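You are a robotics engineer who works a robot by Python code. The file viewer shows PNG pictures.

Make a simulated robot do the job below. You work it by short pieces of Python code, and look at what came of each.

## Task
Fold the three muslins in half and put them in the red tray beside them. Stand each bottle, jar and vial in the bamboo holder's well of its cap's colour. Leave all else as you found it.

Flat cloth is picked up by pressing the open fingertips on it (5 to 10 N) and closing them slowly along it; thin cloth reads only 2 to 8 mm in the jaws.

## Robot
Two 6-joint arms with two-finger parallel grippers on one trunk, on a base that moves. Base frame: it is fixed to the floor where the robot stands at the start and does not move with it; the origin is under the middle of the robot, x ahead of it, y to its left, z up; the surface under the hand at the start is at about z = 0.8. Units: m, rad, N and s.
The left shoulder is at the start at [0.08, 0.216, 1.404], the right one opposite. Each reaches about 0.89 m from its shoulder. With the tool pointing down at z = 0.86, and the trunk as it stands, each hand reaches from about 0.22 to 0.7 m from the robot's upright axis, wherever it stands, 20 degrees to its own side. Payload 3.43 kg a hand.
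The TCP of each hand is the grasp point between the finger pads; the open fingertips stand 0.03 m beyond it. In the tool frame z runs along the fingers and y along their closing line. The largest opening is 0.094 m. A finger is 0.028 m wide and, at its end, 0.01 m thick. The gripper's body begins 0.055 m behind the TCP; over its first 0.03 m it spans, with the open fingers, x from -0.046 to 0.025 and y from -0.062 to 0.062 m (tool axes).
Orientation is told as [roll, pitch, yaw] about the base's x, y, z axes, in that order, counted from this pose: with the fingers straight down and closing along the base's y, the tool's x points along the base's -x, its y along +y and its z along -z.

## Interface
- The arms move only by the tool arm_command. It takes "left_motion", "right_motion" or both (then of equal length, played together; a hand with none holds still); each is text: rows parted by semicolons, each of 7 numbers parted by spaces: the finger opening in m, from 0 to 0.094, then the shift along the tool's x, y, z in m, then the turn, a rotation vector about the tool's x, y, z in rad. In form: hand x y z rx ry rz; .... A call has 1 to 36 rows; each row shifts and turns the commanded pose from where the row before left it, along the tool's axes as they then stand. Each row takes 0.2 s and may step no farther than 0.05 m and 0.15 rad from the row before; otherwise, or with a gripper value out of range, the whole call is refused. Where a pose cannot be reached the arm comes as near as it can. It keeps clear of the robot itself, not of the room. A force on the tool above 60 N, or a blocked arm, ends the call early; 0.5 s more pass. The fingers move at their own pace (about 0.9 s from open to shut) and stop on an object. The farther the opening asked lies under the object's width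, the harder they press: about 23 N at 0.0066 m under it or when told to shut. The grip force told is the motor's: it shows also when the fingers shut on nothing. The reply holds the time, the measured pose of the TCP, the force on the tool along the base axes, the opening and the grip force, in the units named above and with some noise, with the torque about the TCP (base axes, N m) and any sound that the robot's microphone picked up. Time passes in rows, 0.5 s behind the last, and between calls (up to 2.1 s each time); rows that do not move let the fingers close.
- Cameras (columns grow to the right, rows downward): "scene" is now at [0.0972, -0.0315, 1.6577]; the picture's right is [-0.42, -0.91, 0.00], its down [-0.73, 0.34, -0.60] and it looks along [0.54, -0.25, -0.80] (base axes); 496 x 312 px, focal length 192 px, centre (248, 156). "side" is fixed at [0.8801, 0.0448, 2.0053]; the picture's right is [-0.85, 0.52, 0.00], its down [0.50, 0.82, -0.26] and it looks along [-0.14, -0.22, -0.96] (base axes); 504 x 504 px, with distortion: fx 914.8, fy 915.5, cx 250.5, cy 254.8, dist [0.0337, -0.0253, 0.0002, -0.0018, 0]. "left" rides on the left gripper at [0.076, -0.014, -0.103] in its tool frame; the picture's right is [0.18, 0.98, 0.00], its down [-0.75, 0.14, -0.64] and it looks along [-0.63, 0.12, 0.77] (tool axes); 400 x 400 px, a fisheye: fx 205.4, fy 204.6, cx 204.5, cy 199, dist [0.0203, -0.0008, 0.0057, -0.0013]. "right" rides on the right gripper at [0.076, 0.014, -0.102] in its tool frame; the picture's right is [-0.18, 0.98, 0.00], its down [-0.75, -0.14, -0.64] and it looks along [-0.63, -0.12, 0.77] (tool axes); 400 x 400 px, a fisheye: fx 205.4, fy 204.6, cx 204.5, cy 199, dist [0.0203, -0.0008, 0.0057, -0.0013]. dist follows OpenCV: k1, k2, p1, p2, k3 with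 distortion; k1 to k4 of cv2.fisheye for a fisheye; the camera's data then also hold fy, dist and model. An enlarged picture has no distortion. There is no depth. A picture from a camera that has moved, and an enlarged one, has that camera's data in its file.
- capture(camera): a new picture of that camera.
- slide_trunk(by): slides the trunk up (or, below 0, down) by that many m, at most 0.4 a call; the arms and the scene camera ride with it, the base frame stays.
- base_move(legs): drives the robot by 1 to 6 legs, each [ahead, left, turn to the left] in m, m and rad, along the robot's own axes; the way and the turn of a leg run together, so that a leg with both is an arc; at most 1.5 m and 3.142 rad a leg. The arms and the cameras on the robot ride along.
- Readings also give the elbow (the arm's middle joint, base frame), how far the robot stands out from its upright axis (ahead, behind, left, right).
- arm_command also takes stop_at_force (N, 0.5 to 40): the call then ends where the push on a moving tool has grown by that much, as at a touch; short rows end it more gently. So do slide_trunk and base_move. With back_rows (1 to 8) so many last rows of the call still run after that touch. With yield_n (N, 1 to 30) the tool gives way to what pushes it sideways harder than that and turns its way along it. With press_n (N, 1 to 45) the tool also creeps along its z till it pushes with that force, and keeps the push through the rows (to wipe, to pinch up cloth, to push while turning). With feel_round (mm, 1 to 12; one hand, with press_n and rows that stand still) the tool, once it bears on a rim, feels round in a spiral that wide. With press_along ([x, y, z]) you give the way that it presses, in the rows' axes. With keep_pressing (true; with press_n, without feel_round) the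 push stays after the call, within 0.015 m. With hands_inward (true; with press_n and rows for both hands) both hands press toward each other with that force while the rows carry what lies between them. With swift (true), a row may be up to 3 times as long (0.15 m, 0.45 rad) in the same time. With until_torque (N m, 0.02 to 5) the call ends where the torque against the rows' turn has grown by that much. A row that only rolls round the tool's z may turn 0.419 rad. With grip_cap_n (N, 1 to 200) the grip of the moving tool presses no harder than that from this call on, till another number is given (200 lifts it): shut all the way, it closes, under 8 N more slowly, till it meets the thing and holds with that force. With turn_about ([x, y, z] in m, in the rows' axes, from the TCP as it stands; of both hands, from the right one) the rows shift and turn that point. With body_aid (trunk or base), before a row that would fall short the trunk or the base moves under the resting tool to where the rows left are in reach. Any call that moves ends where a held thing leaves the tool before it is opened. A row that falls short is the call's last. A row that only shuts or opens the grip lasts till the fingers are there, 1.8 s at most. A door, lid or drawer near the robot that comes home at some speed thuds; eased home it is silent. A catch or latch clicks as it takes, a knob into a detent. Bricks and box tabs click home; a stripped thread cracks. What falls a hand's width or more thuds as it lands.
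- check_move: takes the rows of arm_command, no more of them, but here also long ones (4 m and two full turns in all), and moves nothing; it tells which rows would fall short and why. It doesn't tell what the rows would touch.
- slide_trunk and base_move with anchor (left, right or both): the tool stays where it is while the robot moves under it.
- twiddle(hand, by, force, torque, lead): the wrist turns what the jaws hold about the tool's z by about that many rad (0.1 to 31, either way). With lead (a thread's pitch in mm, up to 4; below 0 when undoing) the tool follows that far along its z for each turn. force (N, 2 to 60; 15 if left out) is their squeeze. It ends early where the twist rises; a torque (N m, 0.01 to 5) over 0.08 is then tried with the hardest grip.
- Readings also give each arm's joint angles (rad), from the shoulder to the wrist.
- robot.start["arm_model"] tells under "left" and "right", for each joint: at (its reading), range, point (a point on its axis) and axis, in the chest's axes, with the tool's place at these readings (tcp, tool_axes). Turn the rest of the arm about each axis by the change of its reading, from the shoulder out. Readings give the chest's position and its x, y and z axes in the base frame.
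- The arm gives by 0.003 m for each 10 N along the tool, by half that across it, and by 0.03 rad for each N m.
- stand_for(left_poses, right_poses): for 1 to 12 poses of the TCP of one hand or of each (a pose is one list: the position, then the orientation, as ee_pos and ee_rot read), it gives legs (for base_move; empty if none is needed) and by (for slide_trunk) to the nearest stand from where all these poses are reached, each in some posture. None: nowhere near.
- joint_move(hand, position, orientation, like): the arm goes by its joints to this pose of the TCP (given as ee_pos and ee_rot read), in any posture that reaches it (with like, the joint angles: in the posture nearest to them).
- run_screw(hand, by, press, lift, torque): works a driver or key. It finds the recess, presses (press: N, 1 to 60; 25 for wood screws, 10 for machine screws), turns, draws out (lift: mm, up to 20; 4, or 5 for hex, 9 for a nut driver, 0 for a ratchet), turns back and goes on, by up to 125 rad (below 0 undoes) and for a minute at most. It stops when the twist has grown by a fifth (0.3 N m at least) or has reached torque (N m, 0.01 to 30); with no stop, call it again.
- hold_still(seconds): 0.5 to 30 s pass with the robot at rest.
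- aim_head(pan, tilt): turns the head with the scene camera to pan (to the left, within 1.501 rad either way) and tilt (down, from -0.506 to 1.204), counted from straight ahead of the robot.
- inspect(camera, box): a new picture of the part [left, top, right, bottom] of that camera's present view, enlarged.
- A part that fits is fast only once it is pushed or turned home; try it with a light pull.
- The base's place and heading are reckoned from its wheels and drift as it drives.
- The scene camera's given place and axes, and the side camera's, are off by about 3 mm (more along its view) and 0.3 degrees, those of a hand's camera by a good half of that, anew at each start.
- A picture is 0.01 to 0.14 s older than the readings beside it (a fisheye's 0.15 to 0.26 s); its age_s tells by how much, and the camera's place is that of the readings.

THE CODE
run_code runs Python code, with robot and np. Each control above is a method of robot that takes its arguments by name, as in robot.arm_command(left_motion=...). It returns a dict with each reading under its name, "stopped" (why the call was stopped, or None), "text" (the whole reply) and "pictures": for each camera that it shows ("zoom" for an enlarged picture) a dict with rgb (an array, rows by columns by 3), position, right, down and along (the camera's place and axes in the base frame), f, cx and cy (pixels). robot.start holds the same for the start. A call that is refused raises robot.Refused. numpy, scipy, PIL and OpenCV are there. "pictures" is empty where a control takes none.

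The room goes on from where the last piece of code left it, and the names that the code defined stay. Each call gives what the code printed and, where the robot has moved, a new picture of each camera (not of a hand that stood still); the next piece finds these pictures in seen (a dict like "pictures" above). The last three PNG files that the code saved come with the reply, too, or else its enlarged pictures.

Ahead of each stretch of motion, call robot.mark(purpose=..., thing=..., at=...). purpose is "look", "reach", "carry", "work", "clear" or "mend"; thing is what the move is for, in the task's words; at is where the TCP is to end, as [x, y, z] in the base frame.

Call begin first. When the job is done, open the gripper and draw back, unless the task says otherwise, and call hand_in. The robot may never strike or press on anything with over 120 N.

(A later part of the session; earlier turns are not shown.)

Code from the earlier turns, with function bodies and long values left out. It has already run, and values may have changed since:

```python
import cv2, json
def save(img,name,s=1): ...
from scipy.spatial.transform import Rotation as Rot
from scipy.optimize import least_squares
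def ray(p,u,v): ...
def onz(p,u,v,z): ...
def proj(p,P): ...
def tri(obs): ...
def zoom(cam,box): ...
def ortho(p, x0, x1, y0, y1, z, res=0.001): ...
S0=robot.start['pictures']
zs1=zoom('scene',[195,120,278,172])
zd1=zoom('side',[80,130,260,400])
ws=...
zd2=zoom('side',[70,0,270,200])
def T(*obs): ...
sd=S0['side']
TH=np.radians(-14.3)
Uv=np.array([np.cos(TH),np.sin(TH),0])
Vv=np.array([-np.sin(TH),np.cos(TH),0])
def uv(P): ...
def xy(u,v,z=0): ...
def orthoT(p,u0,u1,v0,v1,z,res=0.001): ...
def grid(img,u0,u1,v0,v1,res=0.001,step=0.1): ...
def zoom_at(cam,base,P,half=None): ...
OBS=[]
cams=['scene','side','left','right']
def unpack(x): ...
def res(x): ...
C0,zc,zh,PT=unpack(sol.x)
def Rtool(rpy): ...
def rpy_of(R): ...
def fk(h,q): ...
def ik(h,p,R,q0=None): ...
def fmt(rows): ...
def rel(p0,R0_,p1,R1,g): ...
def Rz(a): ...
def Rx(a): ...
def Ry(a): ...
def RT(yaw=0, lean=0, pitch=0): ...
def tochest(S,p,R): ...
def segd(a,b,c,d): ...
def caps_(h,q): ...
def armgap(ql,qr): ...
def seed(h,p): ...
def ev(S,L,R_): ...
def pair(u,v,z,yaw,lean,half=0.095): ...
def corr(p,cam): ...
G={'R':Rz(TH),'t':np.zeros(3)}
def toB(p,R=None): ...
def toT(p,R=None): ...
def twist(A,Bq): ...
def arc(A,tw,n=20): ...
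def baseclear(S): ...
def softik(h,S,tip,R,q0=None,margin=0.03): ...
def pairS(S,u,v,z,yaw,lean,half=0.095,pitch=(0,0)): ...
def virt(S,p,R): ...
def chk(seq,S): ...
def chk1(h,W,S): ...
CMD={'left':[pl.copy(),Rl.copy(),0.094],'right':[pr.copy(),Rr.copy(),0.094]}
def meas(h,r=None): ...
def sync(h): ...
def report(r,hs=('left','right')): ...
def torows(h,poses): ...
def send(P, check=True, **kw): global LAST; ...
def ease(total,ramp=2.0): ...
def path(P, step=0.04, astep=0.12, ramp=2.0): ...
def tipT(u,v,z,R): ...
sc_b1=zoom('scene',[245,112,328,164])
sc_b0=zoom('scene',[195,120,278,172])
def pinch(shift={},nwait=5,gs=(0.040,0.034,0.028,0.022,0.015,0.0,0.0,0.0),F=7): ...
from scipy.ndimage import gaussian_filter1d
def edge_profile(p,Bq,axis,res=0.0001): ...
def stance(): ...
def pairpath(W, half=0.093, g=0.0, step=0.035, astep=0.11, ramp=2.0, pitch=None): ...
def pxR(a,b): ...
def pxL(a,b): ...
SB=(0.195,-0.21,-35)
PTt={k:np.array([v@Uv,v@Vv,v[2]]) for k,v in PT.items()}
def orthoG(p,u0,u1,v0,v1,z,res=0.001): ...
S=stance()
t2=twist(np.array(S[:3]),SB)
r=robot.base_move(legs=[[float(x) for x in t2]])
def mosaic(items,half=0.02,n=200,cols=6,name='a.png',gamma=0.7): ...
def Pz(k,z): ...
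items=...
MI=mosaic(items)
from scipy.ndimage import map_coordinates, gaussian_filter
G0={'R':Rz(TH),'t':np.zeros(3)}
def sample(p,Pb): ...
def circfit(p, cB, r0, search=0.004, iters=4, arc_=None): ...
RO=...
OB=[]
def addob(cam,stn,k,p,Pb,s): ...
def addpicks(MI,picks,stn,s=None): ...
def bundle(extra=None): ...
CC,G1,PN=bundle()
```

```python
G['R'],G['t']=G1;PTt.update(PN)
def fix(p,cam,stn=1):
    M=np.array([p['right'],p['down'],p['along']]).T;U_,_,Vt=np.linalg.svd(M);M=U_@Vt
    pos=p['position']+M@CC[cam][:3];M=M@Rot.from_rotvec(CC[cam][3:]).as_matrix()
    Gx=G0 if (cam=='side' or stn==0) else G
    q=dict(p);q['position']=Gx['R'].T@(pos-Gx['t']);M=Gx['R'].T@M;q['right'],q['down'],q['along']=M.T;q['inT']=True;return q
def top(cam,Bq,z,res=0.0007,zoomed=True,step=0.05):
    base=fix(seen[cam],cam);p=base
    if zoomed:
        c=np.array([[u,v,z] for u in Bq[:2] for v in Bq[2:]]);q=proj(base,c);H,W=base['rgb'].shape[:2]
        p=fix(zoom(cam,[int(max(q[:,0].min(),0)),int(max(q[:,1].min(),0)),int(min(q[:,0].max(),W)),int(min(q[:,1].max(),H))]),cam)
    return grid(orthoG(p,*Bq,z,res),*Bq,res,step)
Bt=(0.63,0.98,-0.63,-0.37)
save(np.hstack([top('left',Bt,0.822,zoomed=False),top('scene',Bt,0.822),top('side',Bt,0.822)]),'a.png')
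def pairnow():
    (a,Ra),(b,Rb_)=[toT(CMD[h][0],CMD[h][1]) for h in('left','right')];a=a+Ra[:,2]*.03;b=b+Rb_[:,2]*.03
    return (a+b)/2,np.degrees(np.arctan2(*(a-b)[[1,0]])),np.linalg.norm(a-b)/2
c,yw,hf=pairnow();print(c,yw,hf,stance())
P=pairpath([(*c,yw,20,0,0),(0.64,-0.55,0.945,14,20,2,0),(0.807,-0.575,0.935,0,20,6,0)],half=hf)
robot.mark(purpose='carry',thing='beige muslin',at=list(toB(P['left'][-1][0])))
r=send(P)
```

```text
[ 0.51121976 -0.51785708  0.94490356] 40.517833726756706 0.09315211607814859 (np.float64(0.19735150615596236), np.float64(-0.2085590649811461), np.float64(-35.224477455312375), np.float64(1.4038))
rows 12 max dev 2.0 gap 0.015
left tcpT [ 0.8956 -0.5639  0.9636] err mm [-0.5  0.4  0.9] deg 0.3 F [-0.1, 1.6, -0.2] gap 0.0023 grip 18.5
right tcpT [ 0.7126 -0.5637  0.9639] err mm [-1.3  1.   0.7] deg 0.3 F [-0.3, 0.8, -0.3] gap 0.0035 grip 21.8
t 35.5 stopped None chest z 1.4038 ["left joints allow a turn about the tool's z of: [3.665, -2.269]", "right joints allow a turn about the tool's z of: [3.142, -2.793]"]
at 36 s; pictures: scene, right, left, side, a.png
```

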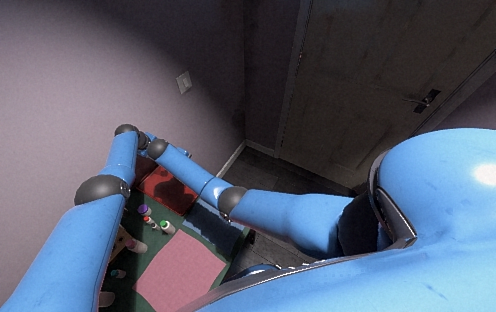

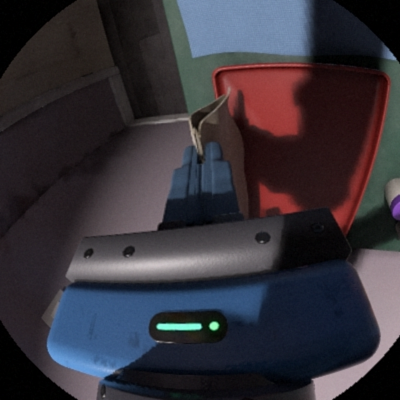

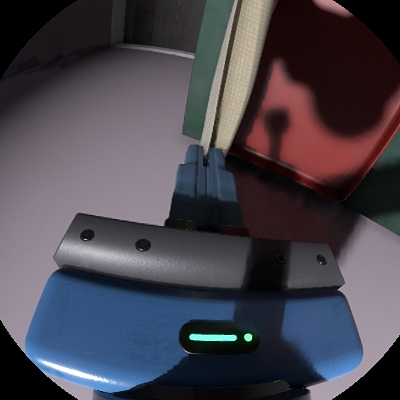

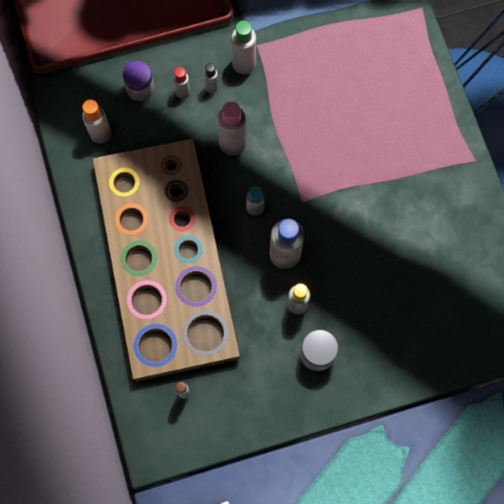

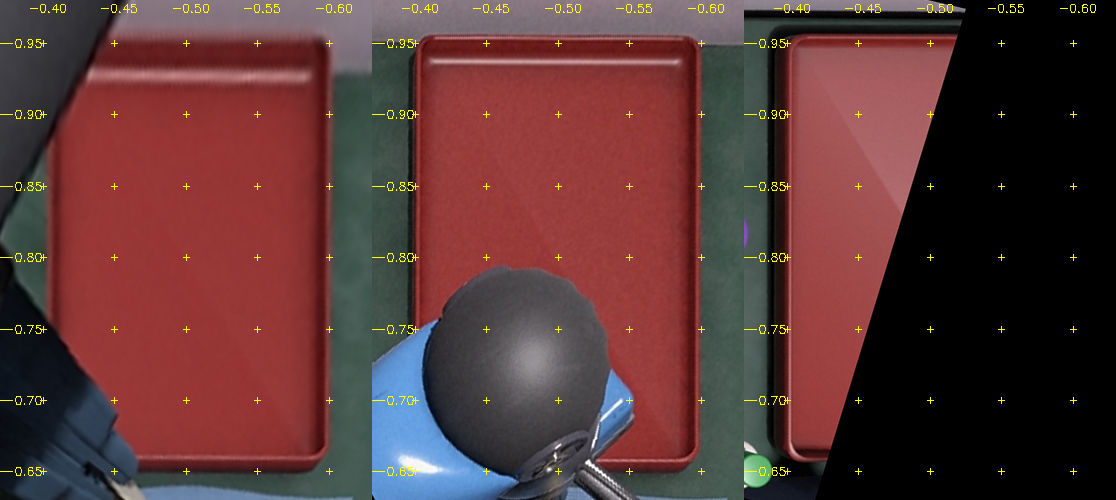

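```python
z1=zoom('right',[160,50,290,180]);z2=zoom('scene',[120,135,215,215])
save(z1['rgb'],'a.png',2);save(z2['rgb'],'b.png',2)
f=fix(seen['right'],'right')
for z in(0.82,0.83,0.84,0.85): print(onz(f,230,88,z).round(3))
```

```text
[ 0.683 -0.58   0.82 ]
[ 0.681 -0.578  0.83 ]
[ 0.679 -0.575  0.84 ]
[ 0.677 -0.572  0.85 ]
at 36 s; pictures: a.png, b.png
```

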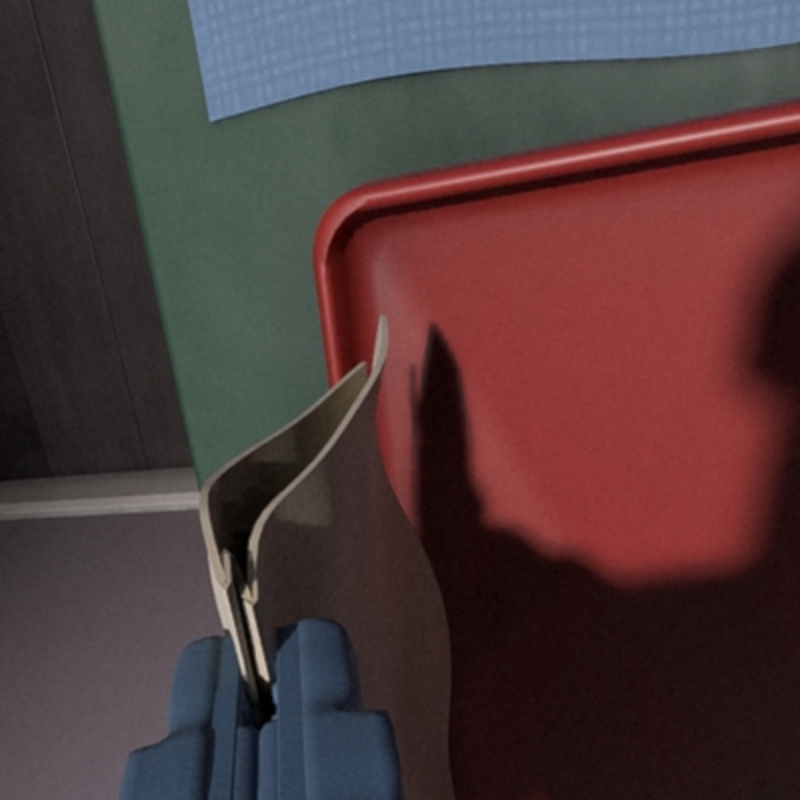

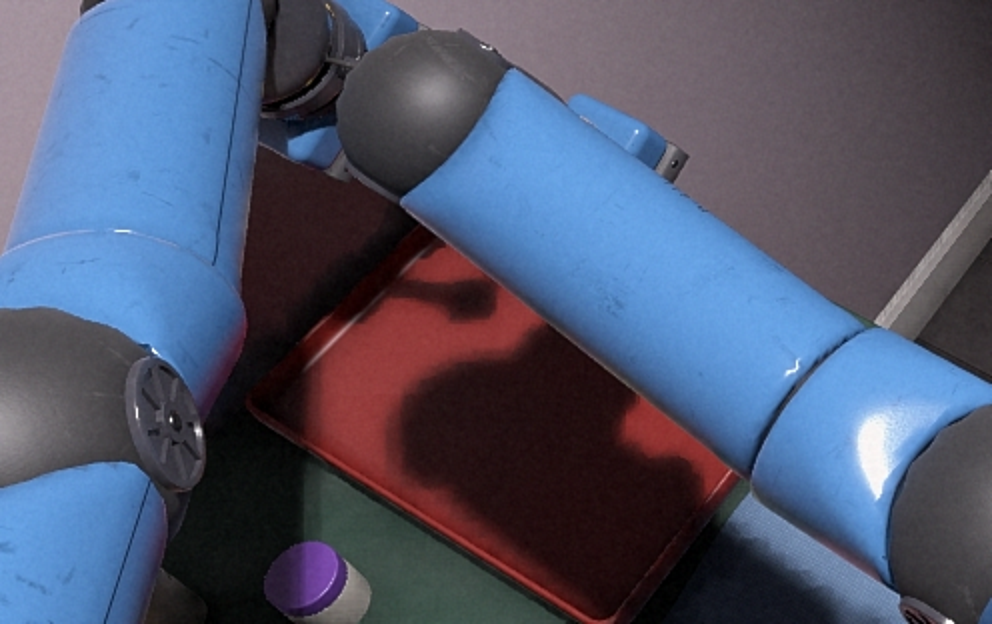

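```python
P=pairpath([(0.807,-0.575,0.935,0,20,6,0),(0.806,-0.566,0.905,0,20,6,0,0.015),(0.806,-0.532,0.868,0,20,6,0,0.015),(0.806,-0.497,0.836,0,21,6,0,0.015),(0.806,-0.468,0.818,0,22,6,0,0.015)],half=hf)
robot.mark(purpose='work',thing='beige muslin',at=list(toB(P['left'][-1][0])))
r=send(P)
```

```text
rows 13 max dev 4.6 gap 0.011
left tcpT [ 0.895  -0.4564  0.8464] err mm [-0.8  0.4  0.8] deg 0.2 F [-1.3, 1.0, 0.8] gap 0.0023 grip 18.0
right tcpT [ 0.7115 -0.4571  0.8464] err mm [-0.9 -0.2  0.5] deg 0.2 F [-0.4, 0.8, 1.6] gap 0.0035 grip 21.8
t 39.6 stopped None chest z 1.4039 ["left joints allow a turn about the tool's z of: [3.316, -2.443]", "right joints allow a turn about the tool's z of: [2.793, -3.316]"]
at 40 s; pictures: scene, right, left, side
```

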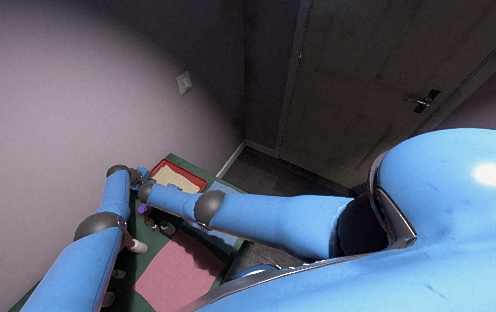

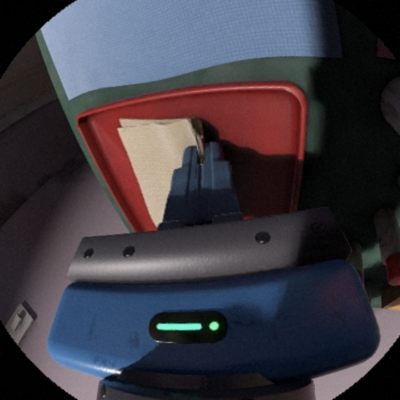

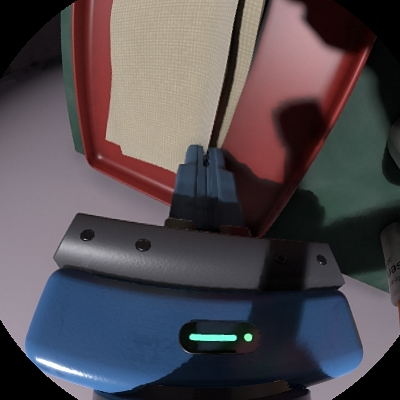

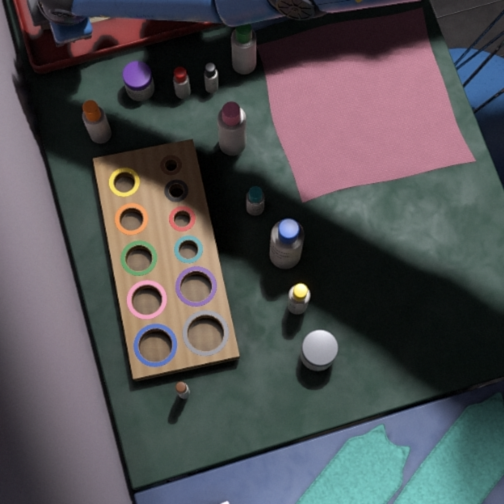

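```python
z1=zoom('right',[100,80,260,240]);z2=zoom('left',[90,0,290,200])
save(np.hstack([z1['rgb'],z2['rgb']]),'a.png',1.5)
def both(f):
    return {h:f(h,*toT(CMD[h][0],CMD[h][1])) for h in('left','right')}
robot.mark(purpose='clear',thing='beige muslin',at=list(CMD['left'][0]))
r=send(both(lambda h,p,R:[(p+[0,0.002,0.001],R,0.016),(p+[0,0.004,0.002],R,0.03),(p+[0,0.004,0.002],R,0.03)]))
z1=zoom('right',[100,80,260,240]);z2=zoom('left',[90,0,290,200])
save(np.hstack([z1['rgb'],z2['rgb']]),'b.png',1.5)
```

```text
left tcpT [ 0.8949 -0.4521  0.8484] err mm [-0.9  0.7  0.8] deg 0.2 F [-0.8, 0.3, -1.7] gap 0.0304 grip 0.0
right tcpT [ 0.7114 -0.4529  0.8484] err mm [-1.1 -0.   0.5] deg 0.2 F [-0.9, 0.1, 0.4] gap 0.0296 grip 0.1
t 40.5 stopped None chest z 1.4039 ["left joints allow a turn about the tool's z of: [3.316, -2.443]", "right joints allow a turn about the tool's z of: [2.793, -3.316]"]
at 40 s; pictures: scene, right, left, side, a.png, b.png
```

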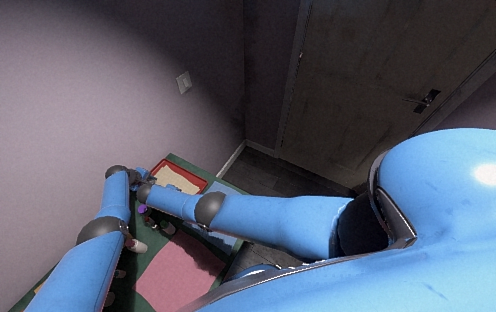

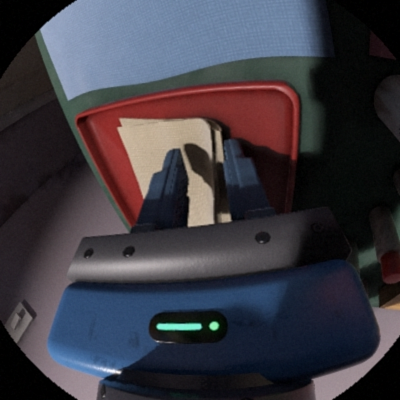

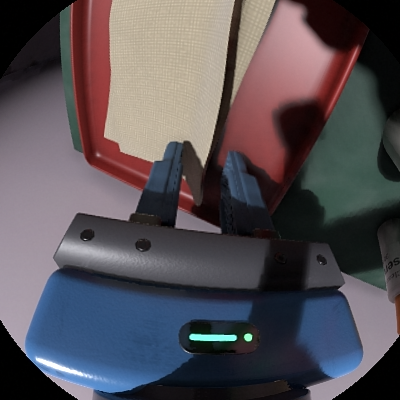

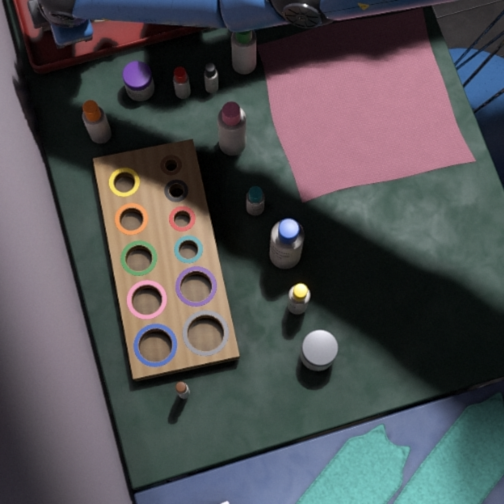

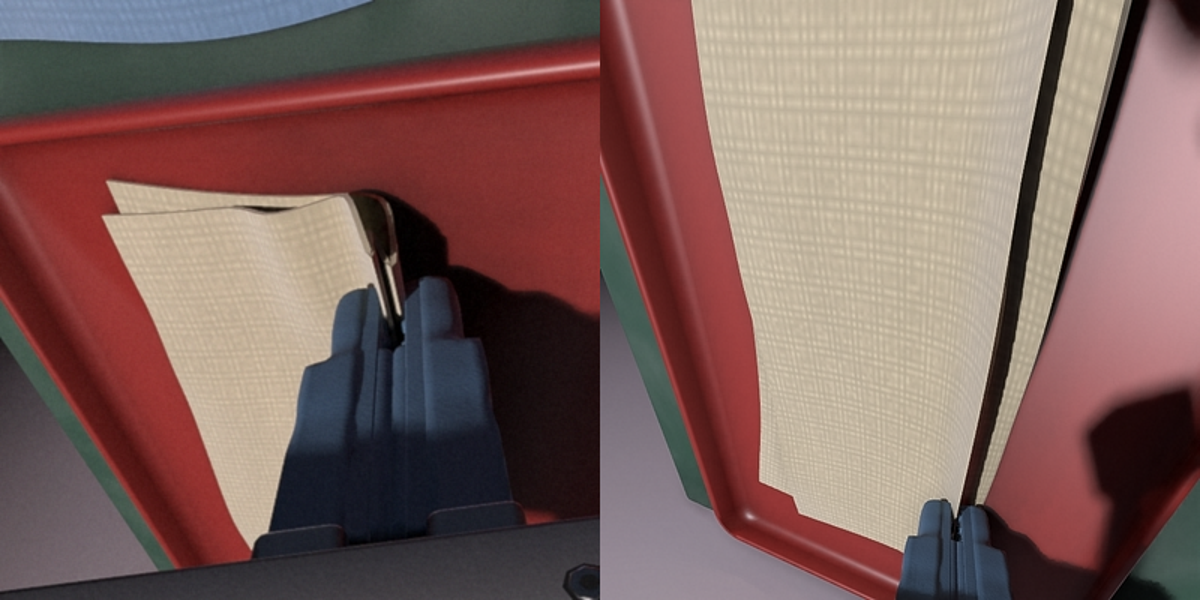

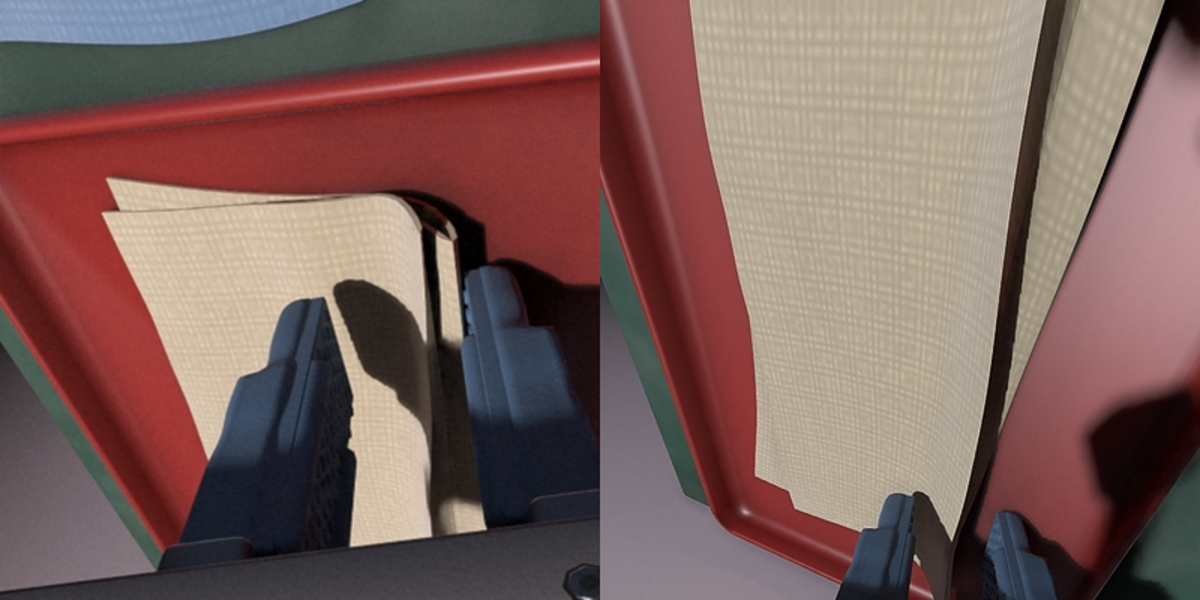

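```python
c,yw,hf=pairnow();print(c,yw,hf)
P=pairpath([(*c,0,22,6,0),(0.806,-0.452,0.838,0,22,6,0,0.01),(0.80,-0.462,0.885,0,18,6,0,0.025),(0.76,-0.49,0.91,3,14,5,0,0.035)],half=hf,g=0.04)
robot.mark(purpose='clear',thing='beige muslin',at=list(toB(P['left'][-1][0])))
r=send(P)
Bt=(0.63,0.98,-0.63,-0.37)
save(np.hstack([top('left',Bt,0.808,zoomed=False),top('right',Bt,0.808,zoomed=False),top('scene',Bt,0.808),top('side',Bt,0.808)]),'a.png')
```

```text
[ 0.806 -0.464  0.82 ] -1.7071832693501245e-14 0.0931521160781485
rows 8 max dev 0.6 gap 0.008
left tcpT [ 0.8491 -0.4775  0.9404] err mm [-0.9  0.6  1.4] deg 0.2 F [-1.3, 1.2, -0.2] gap 0.0406 grip 0.0
right tcpT [ 0.665  -0.4878  0.9402] err mm [-1.6 -0.2  1.1] deg 0.2 F [-1.0, 1.5, -1.5] gap 0.0398 grip 0.0
t 42.5 stopped None chest z 1.4039 ["left joints allow a turn about the tool's z of: [3.665, -2.269]", "right joints allow a turn about the tool's z of: [2.967, -2.793]"]
at 42 s; pictures: scene, right, left, side, a.png
```

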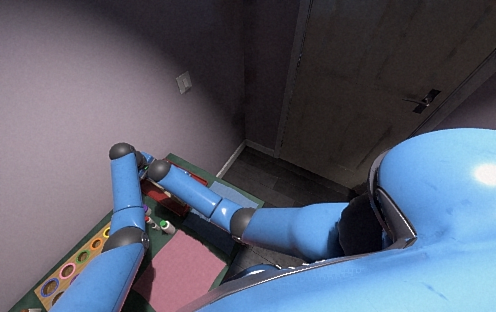

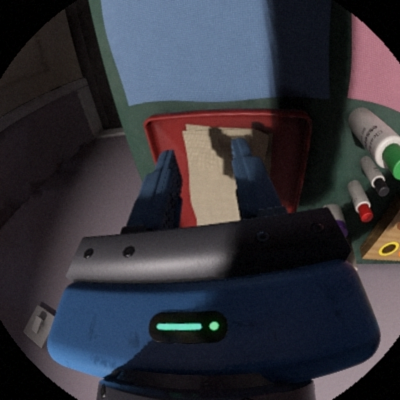

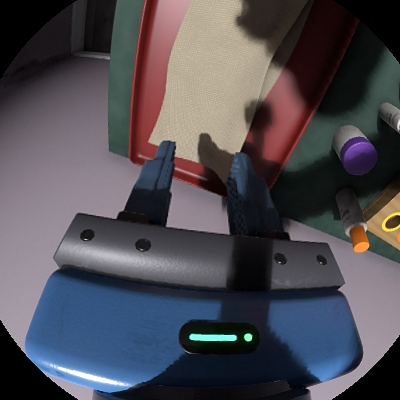

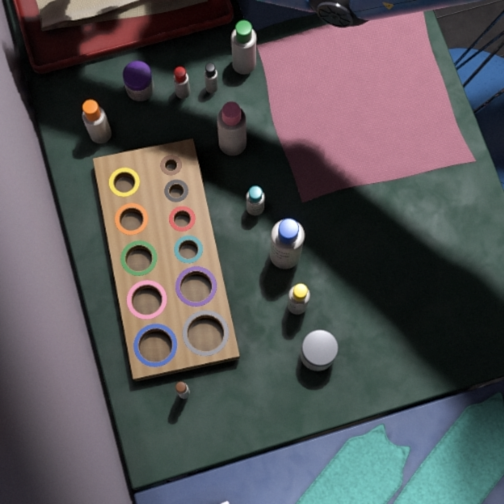

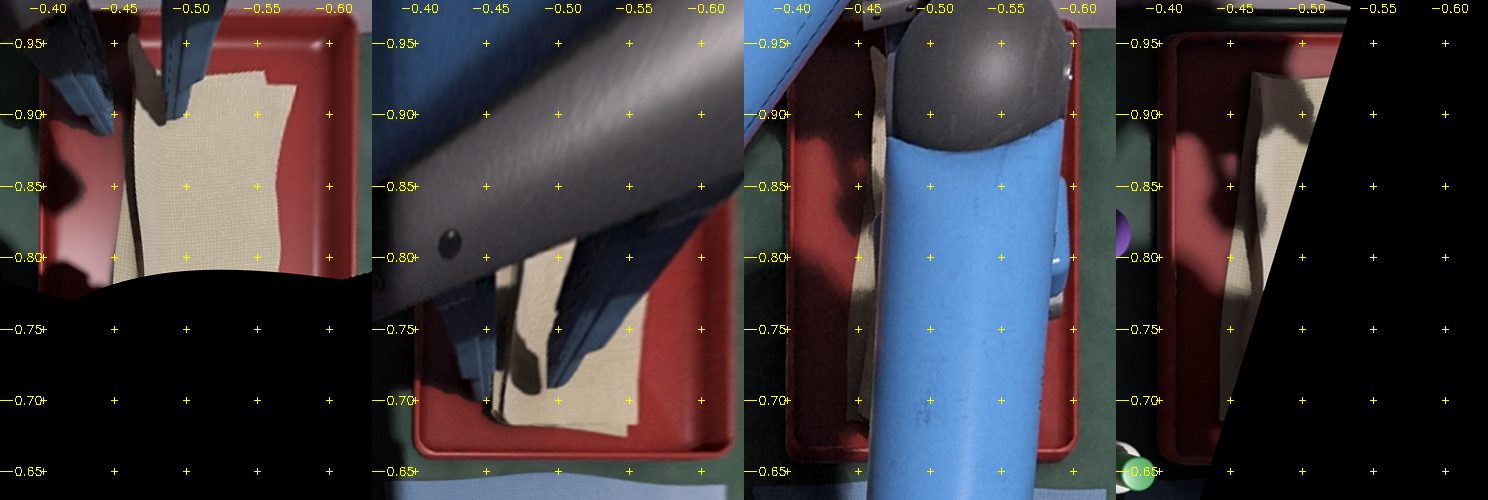

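```python
def fresh():
    for c in cams: seen[c]=robot.capture(camera=c)['pictures'][c]
Bt=(0.63,0.98,-0.63,-0.37)
save(np.hstack([top('left',Bt,0.808,zoomed=False),top('right',Bt,0.808,zoomed=False),top('side',Bt,0.808)]),'a.png')
z1=zoom('right',[170,100,300,230]);z2=zoom('left',[130,0,330,200])
br=lambda im,g=0.6:(255*(im/255.)**g).astype(np.uint8)
save(br(np.hstack([z1['rgb'],z2['rgb']])),'b.png',1.6)
z3=zoom('side',[20,0,230,80]);save(br(z3['rgb'][150:350],0.5),'c.png',2.5)
```

```text
at 42 s; pictures: a.png, b.png, c.png
```

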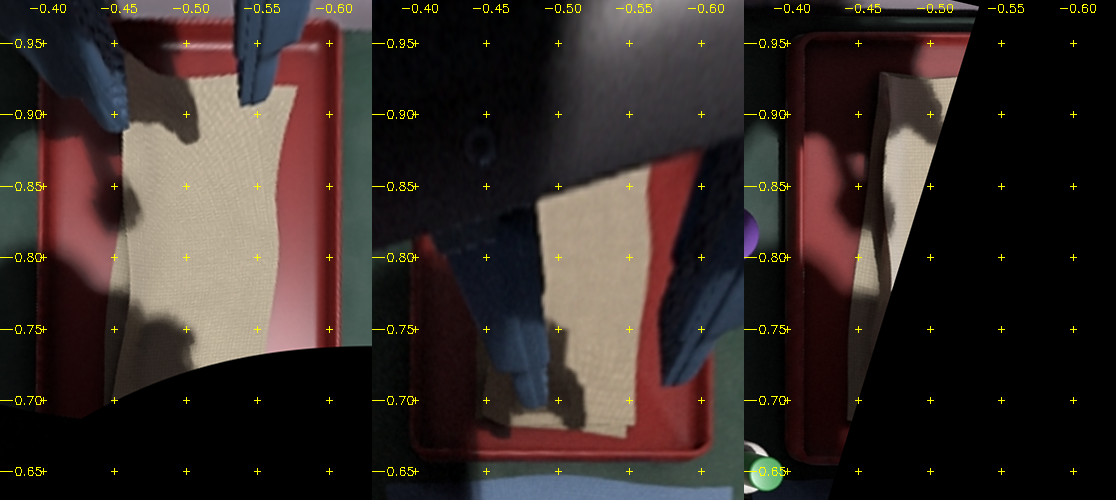

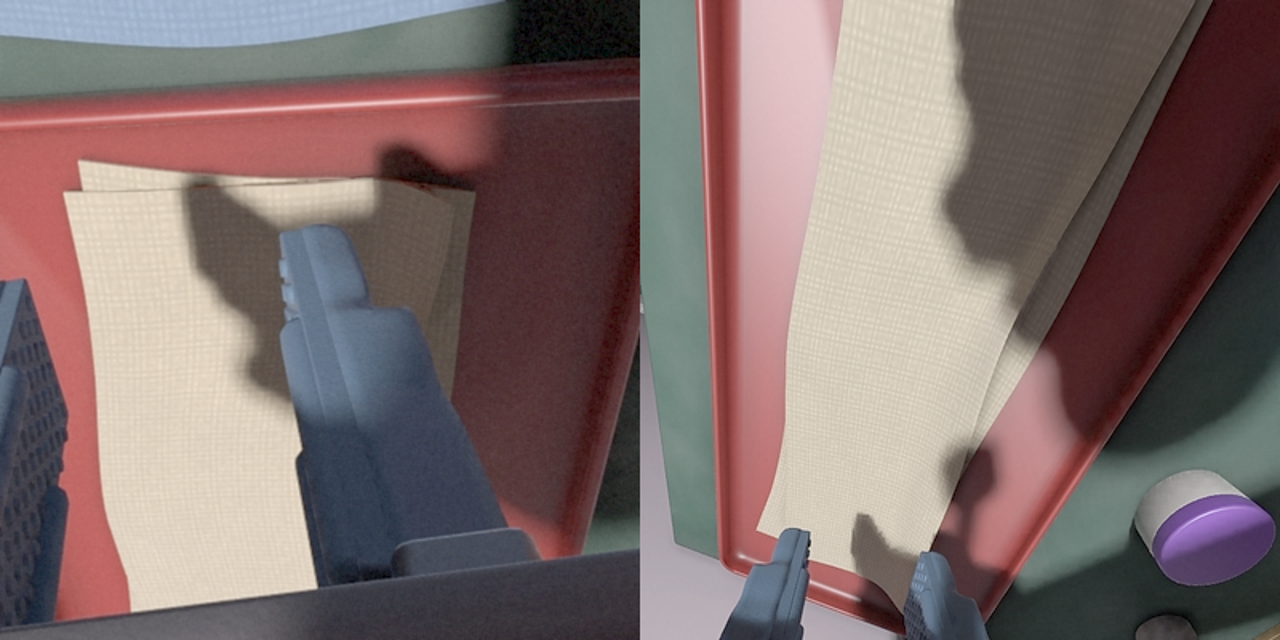

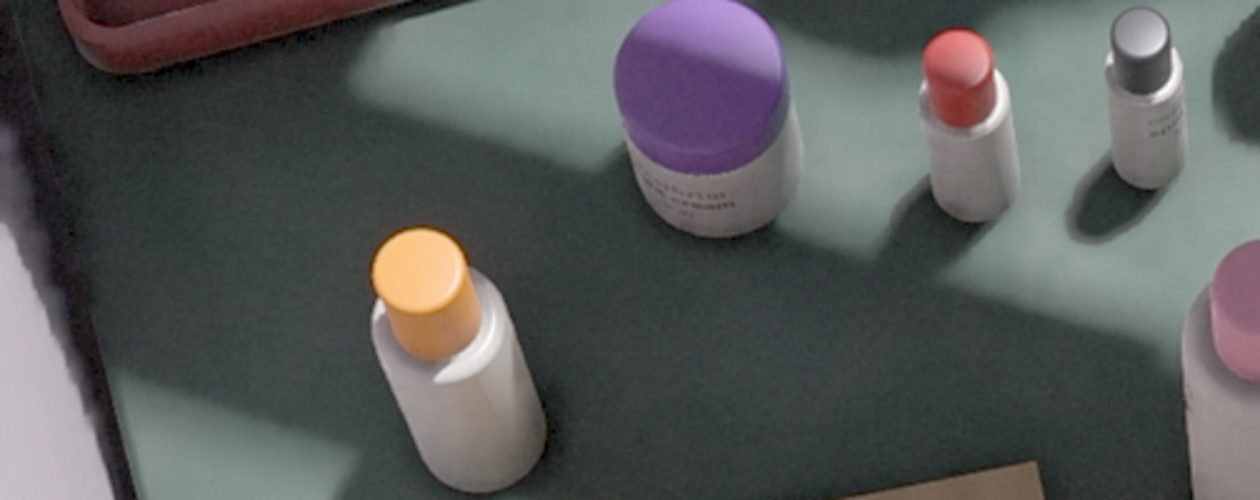

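```python
z3=zoom('side',[25,0,125,100]);z4=zoom('side',[110,0,210,100])
save(br(np.hstack([z3['rgb'][:250],z4['rgb'][:250]]),0.5),'a.png',1.5)
z2=zoom('left',[190,110,280,200]);z1=zoom('right',[220,110,290,180])
save(br(np.hstack([z2['rgb'],z1['rgb']]),0.5),'b.png',1.5)
```

```text
at 42 s; pictures: a.png, b.png
```

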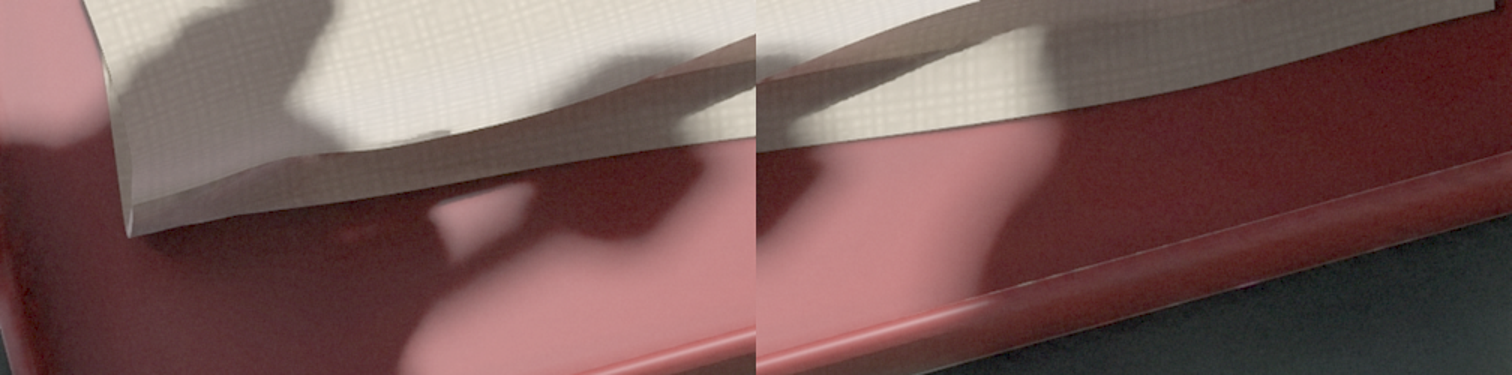

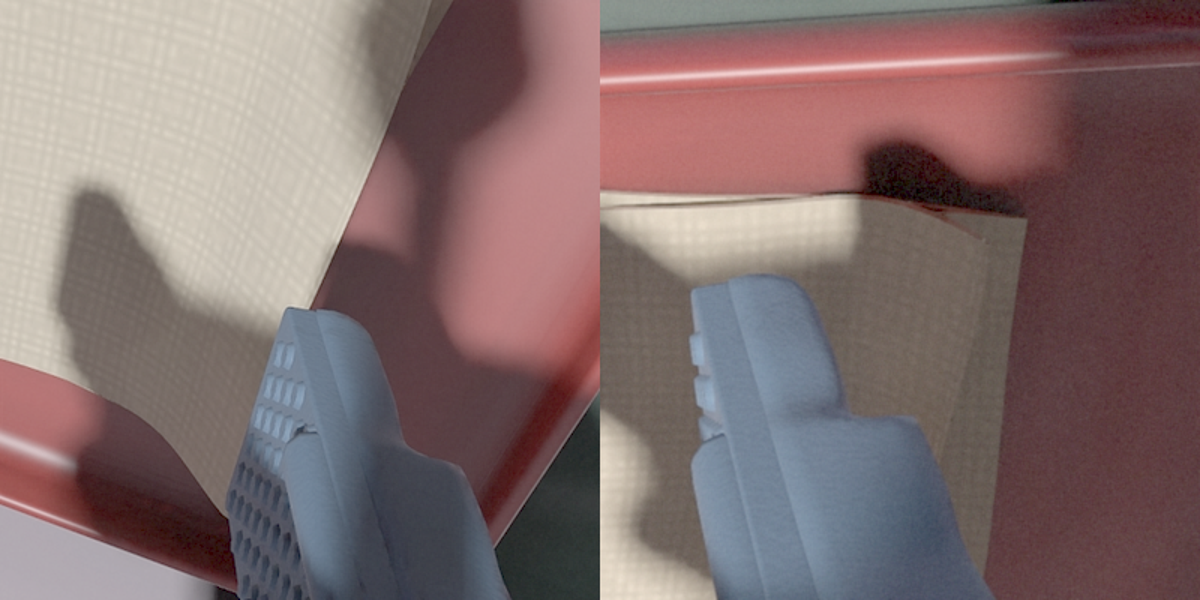

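```python
ZT=0.8005
RB={k:RO[k]-0.0073 for k in RO}   # first guess of body radii
RC={'blue':.0135,'pink':.012,'green':.0105,'orange':.0095,'yellow':.009,'grey':.0235,'purple':.02,'teal':.0085,'red':.008,'black':.007,'brown':.006}
BOT={k:dict(c=PTt['c_'+k][:2].copy(),top=PTt['c_'+k][2],r=RB[k],z0=ZT) for k in RO}
def boxpts(x,y,z,d=0.006):
    ax=[np.linspace(a,b,max(int(np.ceil((b-a)/d))+1,2)) for a,b in(x,y,z)];X=np.stack(np.meshgrid(*ax,indexing='ij'),-1)
    m=np.ones(X.shape[:3],bool);m[1:-1,1:-1,1:-1]=False;return X[m]
BODY=np.vstack([boxpts((-.046,.025),(-.064,.064),(-.085,-.055)),boxpts((-.05,.035),(-.072,.072),(-.15,-.085),0.01),boxpts((-.04,.04),(-.04,.04),(-.245,-.15),0.012)])
def hullpts(h,g):
    s=-1 if h=='left' else 1
    F=[boxpts((-.014,.014),(g/2,g/2+.0105),(.012,.03),0.004),boxpts((-.015,.015),(g/2,g/2+.021),(-.055,.012),0.005)]
    F=np.vstack(F);return np.vstack([F,F*[1,-1,1],BODY,boxpts((.058,.102),(s*.014-.02,s*.014+.02),(-.135,-.09),0.008)])
def clear(h,poses,skip=()):
    best=(9,None,None)
    for i,(p,R,g) in enumerate(poses):
        X=hullpts(h,g)@R.T+p
        d=0.972-X[:,0].max()
        if d<best[0]:best=(d,'wall',i)
        for k,b in BOT.items():
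            if k in skip: continue
            dr=np.linalg.norm(X[:,:2]-b['c'],axis=1)-b['r'];dz=X[:,2]-b['top']
            d=np.where((dr<0)&(dz<0),np.maximum(dr,dz),np.hypot(np.maximum(dr,0),np.maximum(dz,0))).min()
            if d<best[0]:best=(d,k,i)
    return (round(float(best[0]),4),)+best[1:]
def setg(P,g0,g1,frac=0.6):
    for h in P:
        n=len(P[h]);P[h]=[(p,R,g0+(g1-g0)*min(1,(i+1)/(n*frac))) for i,(p,R,g) in enumerate(P[h])]
    return P
W0=0.078
c,yw,hf=pairnow()
P=pairpath([(*c,yw,14,5,0),(0.55,-0.47,0.91,35,8,0,0),(0.518,-0.30,0.875,76,2,0,0),(0.5195,-0.229,0.83,87.7,0,0,0),(0.5195,-0.229,0.806,87.7,0,0,0,0.02)],half=hf,step=0.042,astep=0.125)
setg(P,0.04,W0)
print([clear(h,P[h]) for h in P])
robot.mark(purpose='reach',thing='pink muslin',at=list(toB(P['left'][-1][0])))
r=send(P);fresh()
Bb=(0.37,0.67,-0.40,-0.07)
save(np.hstack([top(c,Bb,0.8025,zoomed=False) for c in('left','right')]),'a.png')
Bt=(0.63,0.98,-0.63,-0.37)
save(br(np.hstack([top('scene',Bt,0.808,0.0005),top('side',Bt,0.808,0.0005)])),'b.png')
```

```text
rows 17 max dev 0.0 gap 0.023
[(0.0227, 'green', 9), (0.0622, 'green', 16)]
left tcpT [ 0.5225 -0.1346  0.8362] err mm [-0.8  1.3  0.2] deg 0.3 F [0.3, 1.5, 1.8] gap 0.0776 grip 0.1
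right tcpT [ 0.515  -0.3214  0.8366] err mm [-0.7  0.7  0.6] deg 0.2 F [-1.8, 0.1, 0.5] gap 0.0772 grip 0.0
t 46.3 stopped None chest z 1.4039 ["left joints allow a turn about the tool's z of: [4.887, -1.047]", "right joints allow a turn about the tool's z of: [4.189, -1.745]"]
at 46 s; pictures: scene, right, left, side, a.png, b.png
```

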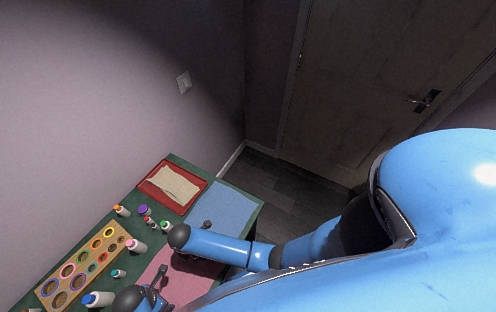

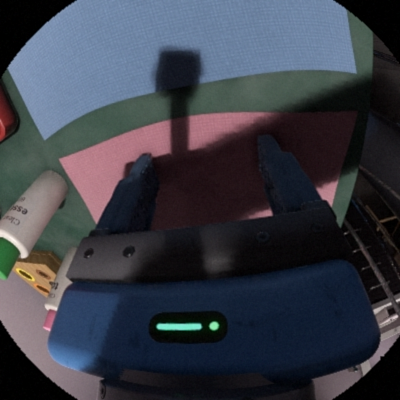

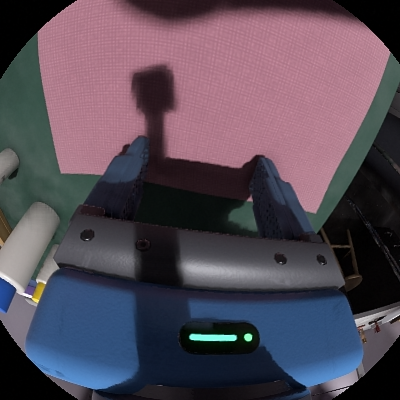

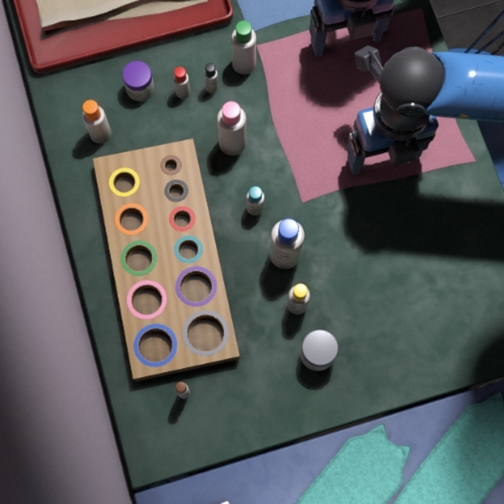

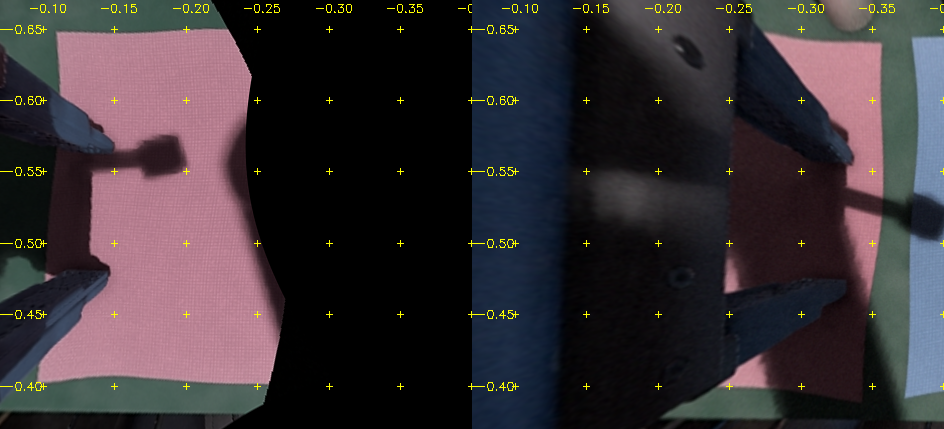

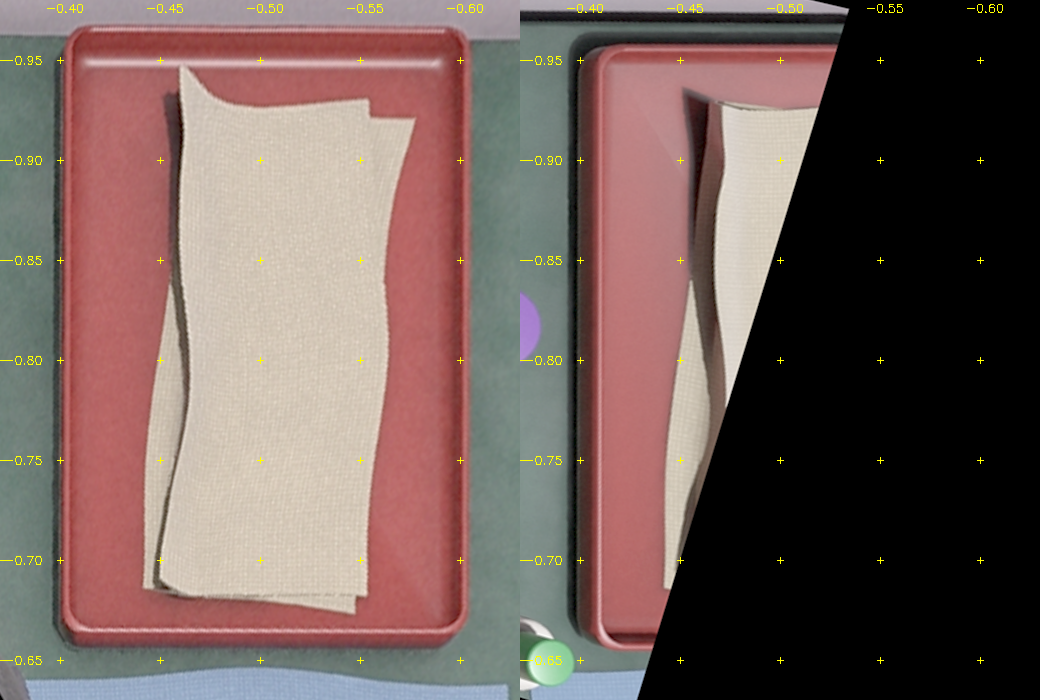

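```python
robot.mark(purpose='work',thing='pink muslin',at=list(toB([0.525,-0.136,0.831])))
r=pinch({'left':(0.0025,-0.001,-0.002),'right':(0.002,0,-0.002)},nwait=7,gs=list(np.arange(W0-0.005,0.0125,-0.005))+[0,0],F=8)
fresh()
z1=zoom('left',[140,100,270,230]);z2=zoom('right',[140,100,270,230])
save(br(np.hstack([z1['rgb'],z2['rgb']])),'a.png',1.5)
save(np.hstack([top(c,Bb,0.8025,zoomed=False) for c in('left','right')]),'b.png')
```

```text
left tcpT [ 0.5254 -0.1366  0.8317] err mm [-0.3  0.4 -2.3] deg 0.2 F [-1.5, 3.5, 0.6] gap 0.046 grip 0.1
right tcpT [ 0.5168 -0.3214  0.8316] err mm [-1.   0.7 -2.4] deg 0.3 F [-2.1, 1.5, 1.2] gap 0.0456 grip 0.3
t 51.2 stopped stopped in row 13 (right hand): the held thing left the tool; the commanded pose is now the measured one chest z 1.4036 ["left joints allow a turn about the tool's z of: [4.887, -1.047]", "right joints allow a turn about the tool's z of: [4.189, -1.745]", 'stopped in row 13 (right hand): the held thing left the tool; the commanded pose is now the measured one']
at 51 s; pictures: scene, right, left, side, a.png, b.png
```

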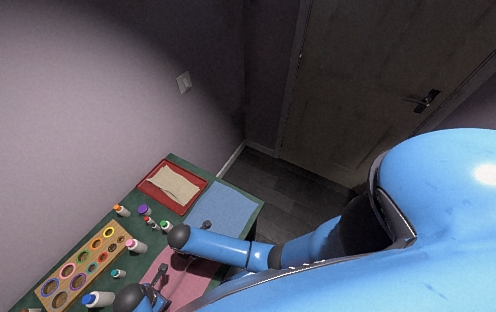

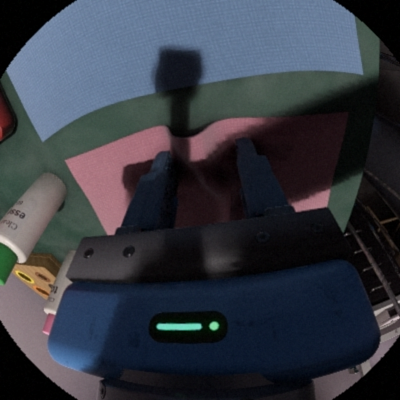

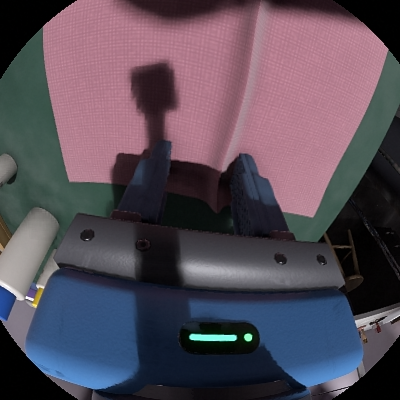

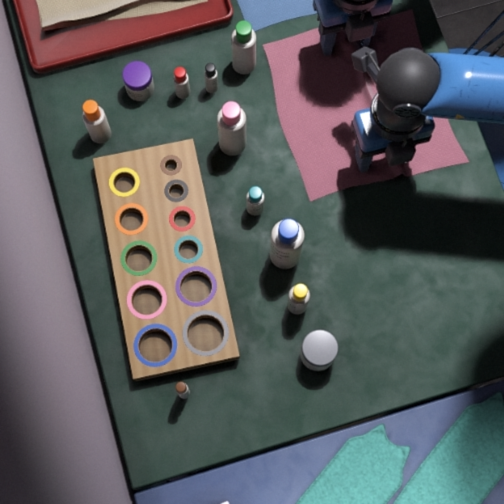

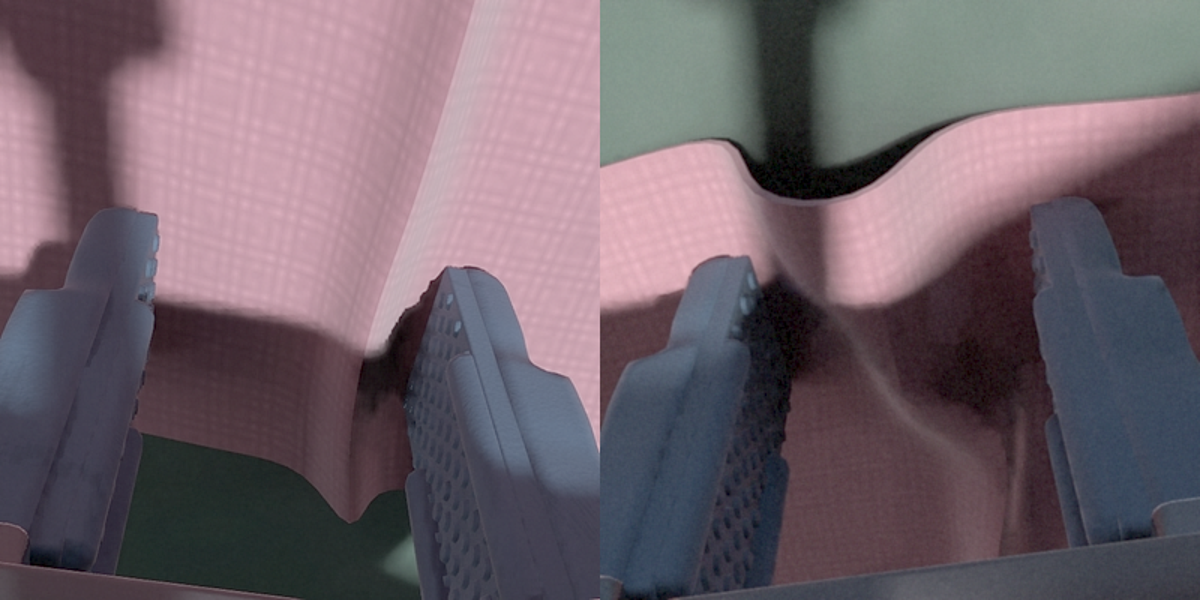

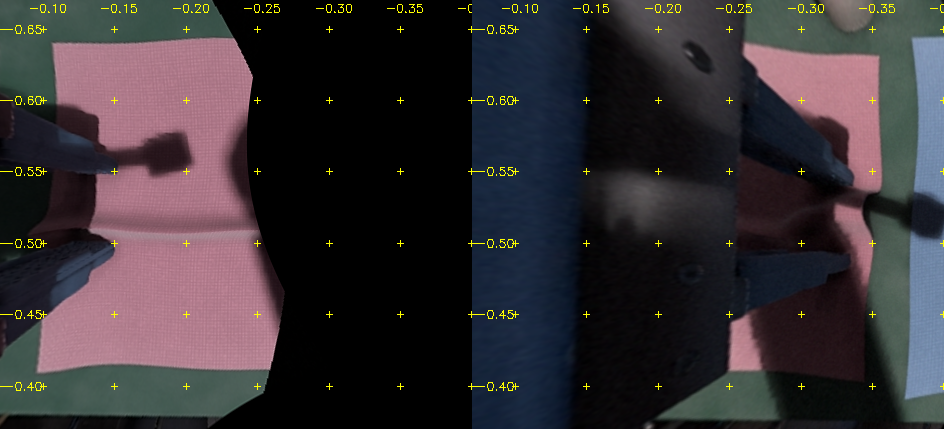

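```python
for h in('left','right'): sync(h);CMD[h][2]=0.046
robot.mark(purpose='work',thing='pink muslin',at=list(toB([0.525,-0.136,0.831])))
r=pinch(nwait=5,gs=list(np.arange(0.041,0.0125,-0.005))+[0,0],F=8)
fresh()
z1=zoom('left',[140,100,270,230]);z2=zoom('right',[140,100,270,230])
save(br(np.hstack([z1['rgb'],z2['rgb']])),'a.png',1.5)
save(np.hstack([top(c,Bb,0.8025,zoomed=False) for c in('left','right')]),'b.png')
```

```text
left tcpT [ 0.5226 -0.1367  0.8314] err mm [-2.8 -0.2 -0.3] deg 0.4 F [-4.0, 2.9, 7.6] gap 0.0027 grip 6.4
right tcpT [ 0.5156 -0.3207  0.8313] err mm [-1.2  0.6 -0.3] deg 0.3 F [-4.5, 1.9, 9.7] gap 0.0066 grip 5.4
t 65.2 stopped None chest z 1.4039 ["left joints allow a turn about the tool's z of: [4.887, -1.047]", "right joints allow a turn about the tool's z of: [4.189, -1.745]"]
at 65 s; pictures: scene, right, left, side, a.png, b.png
```

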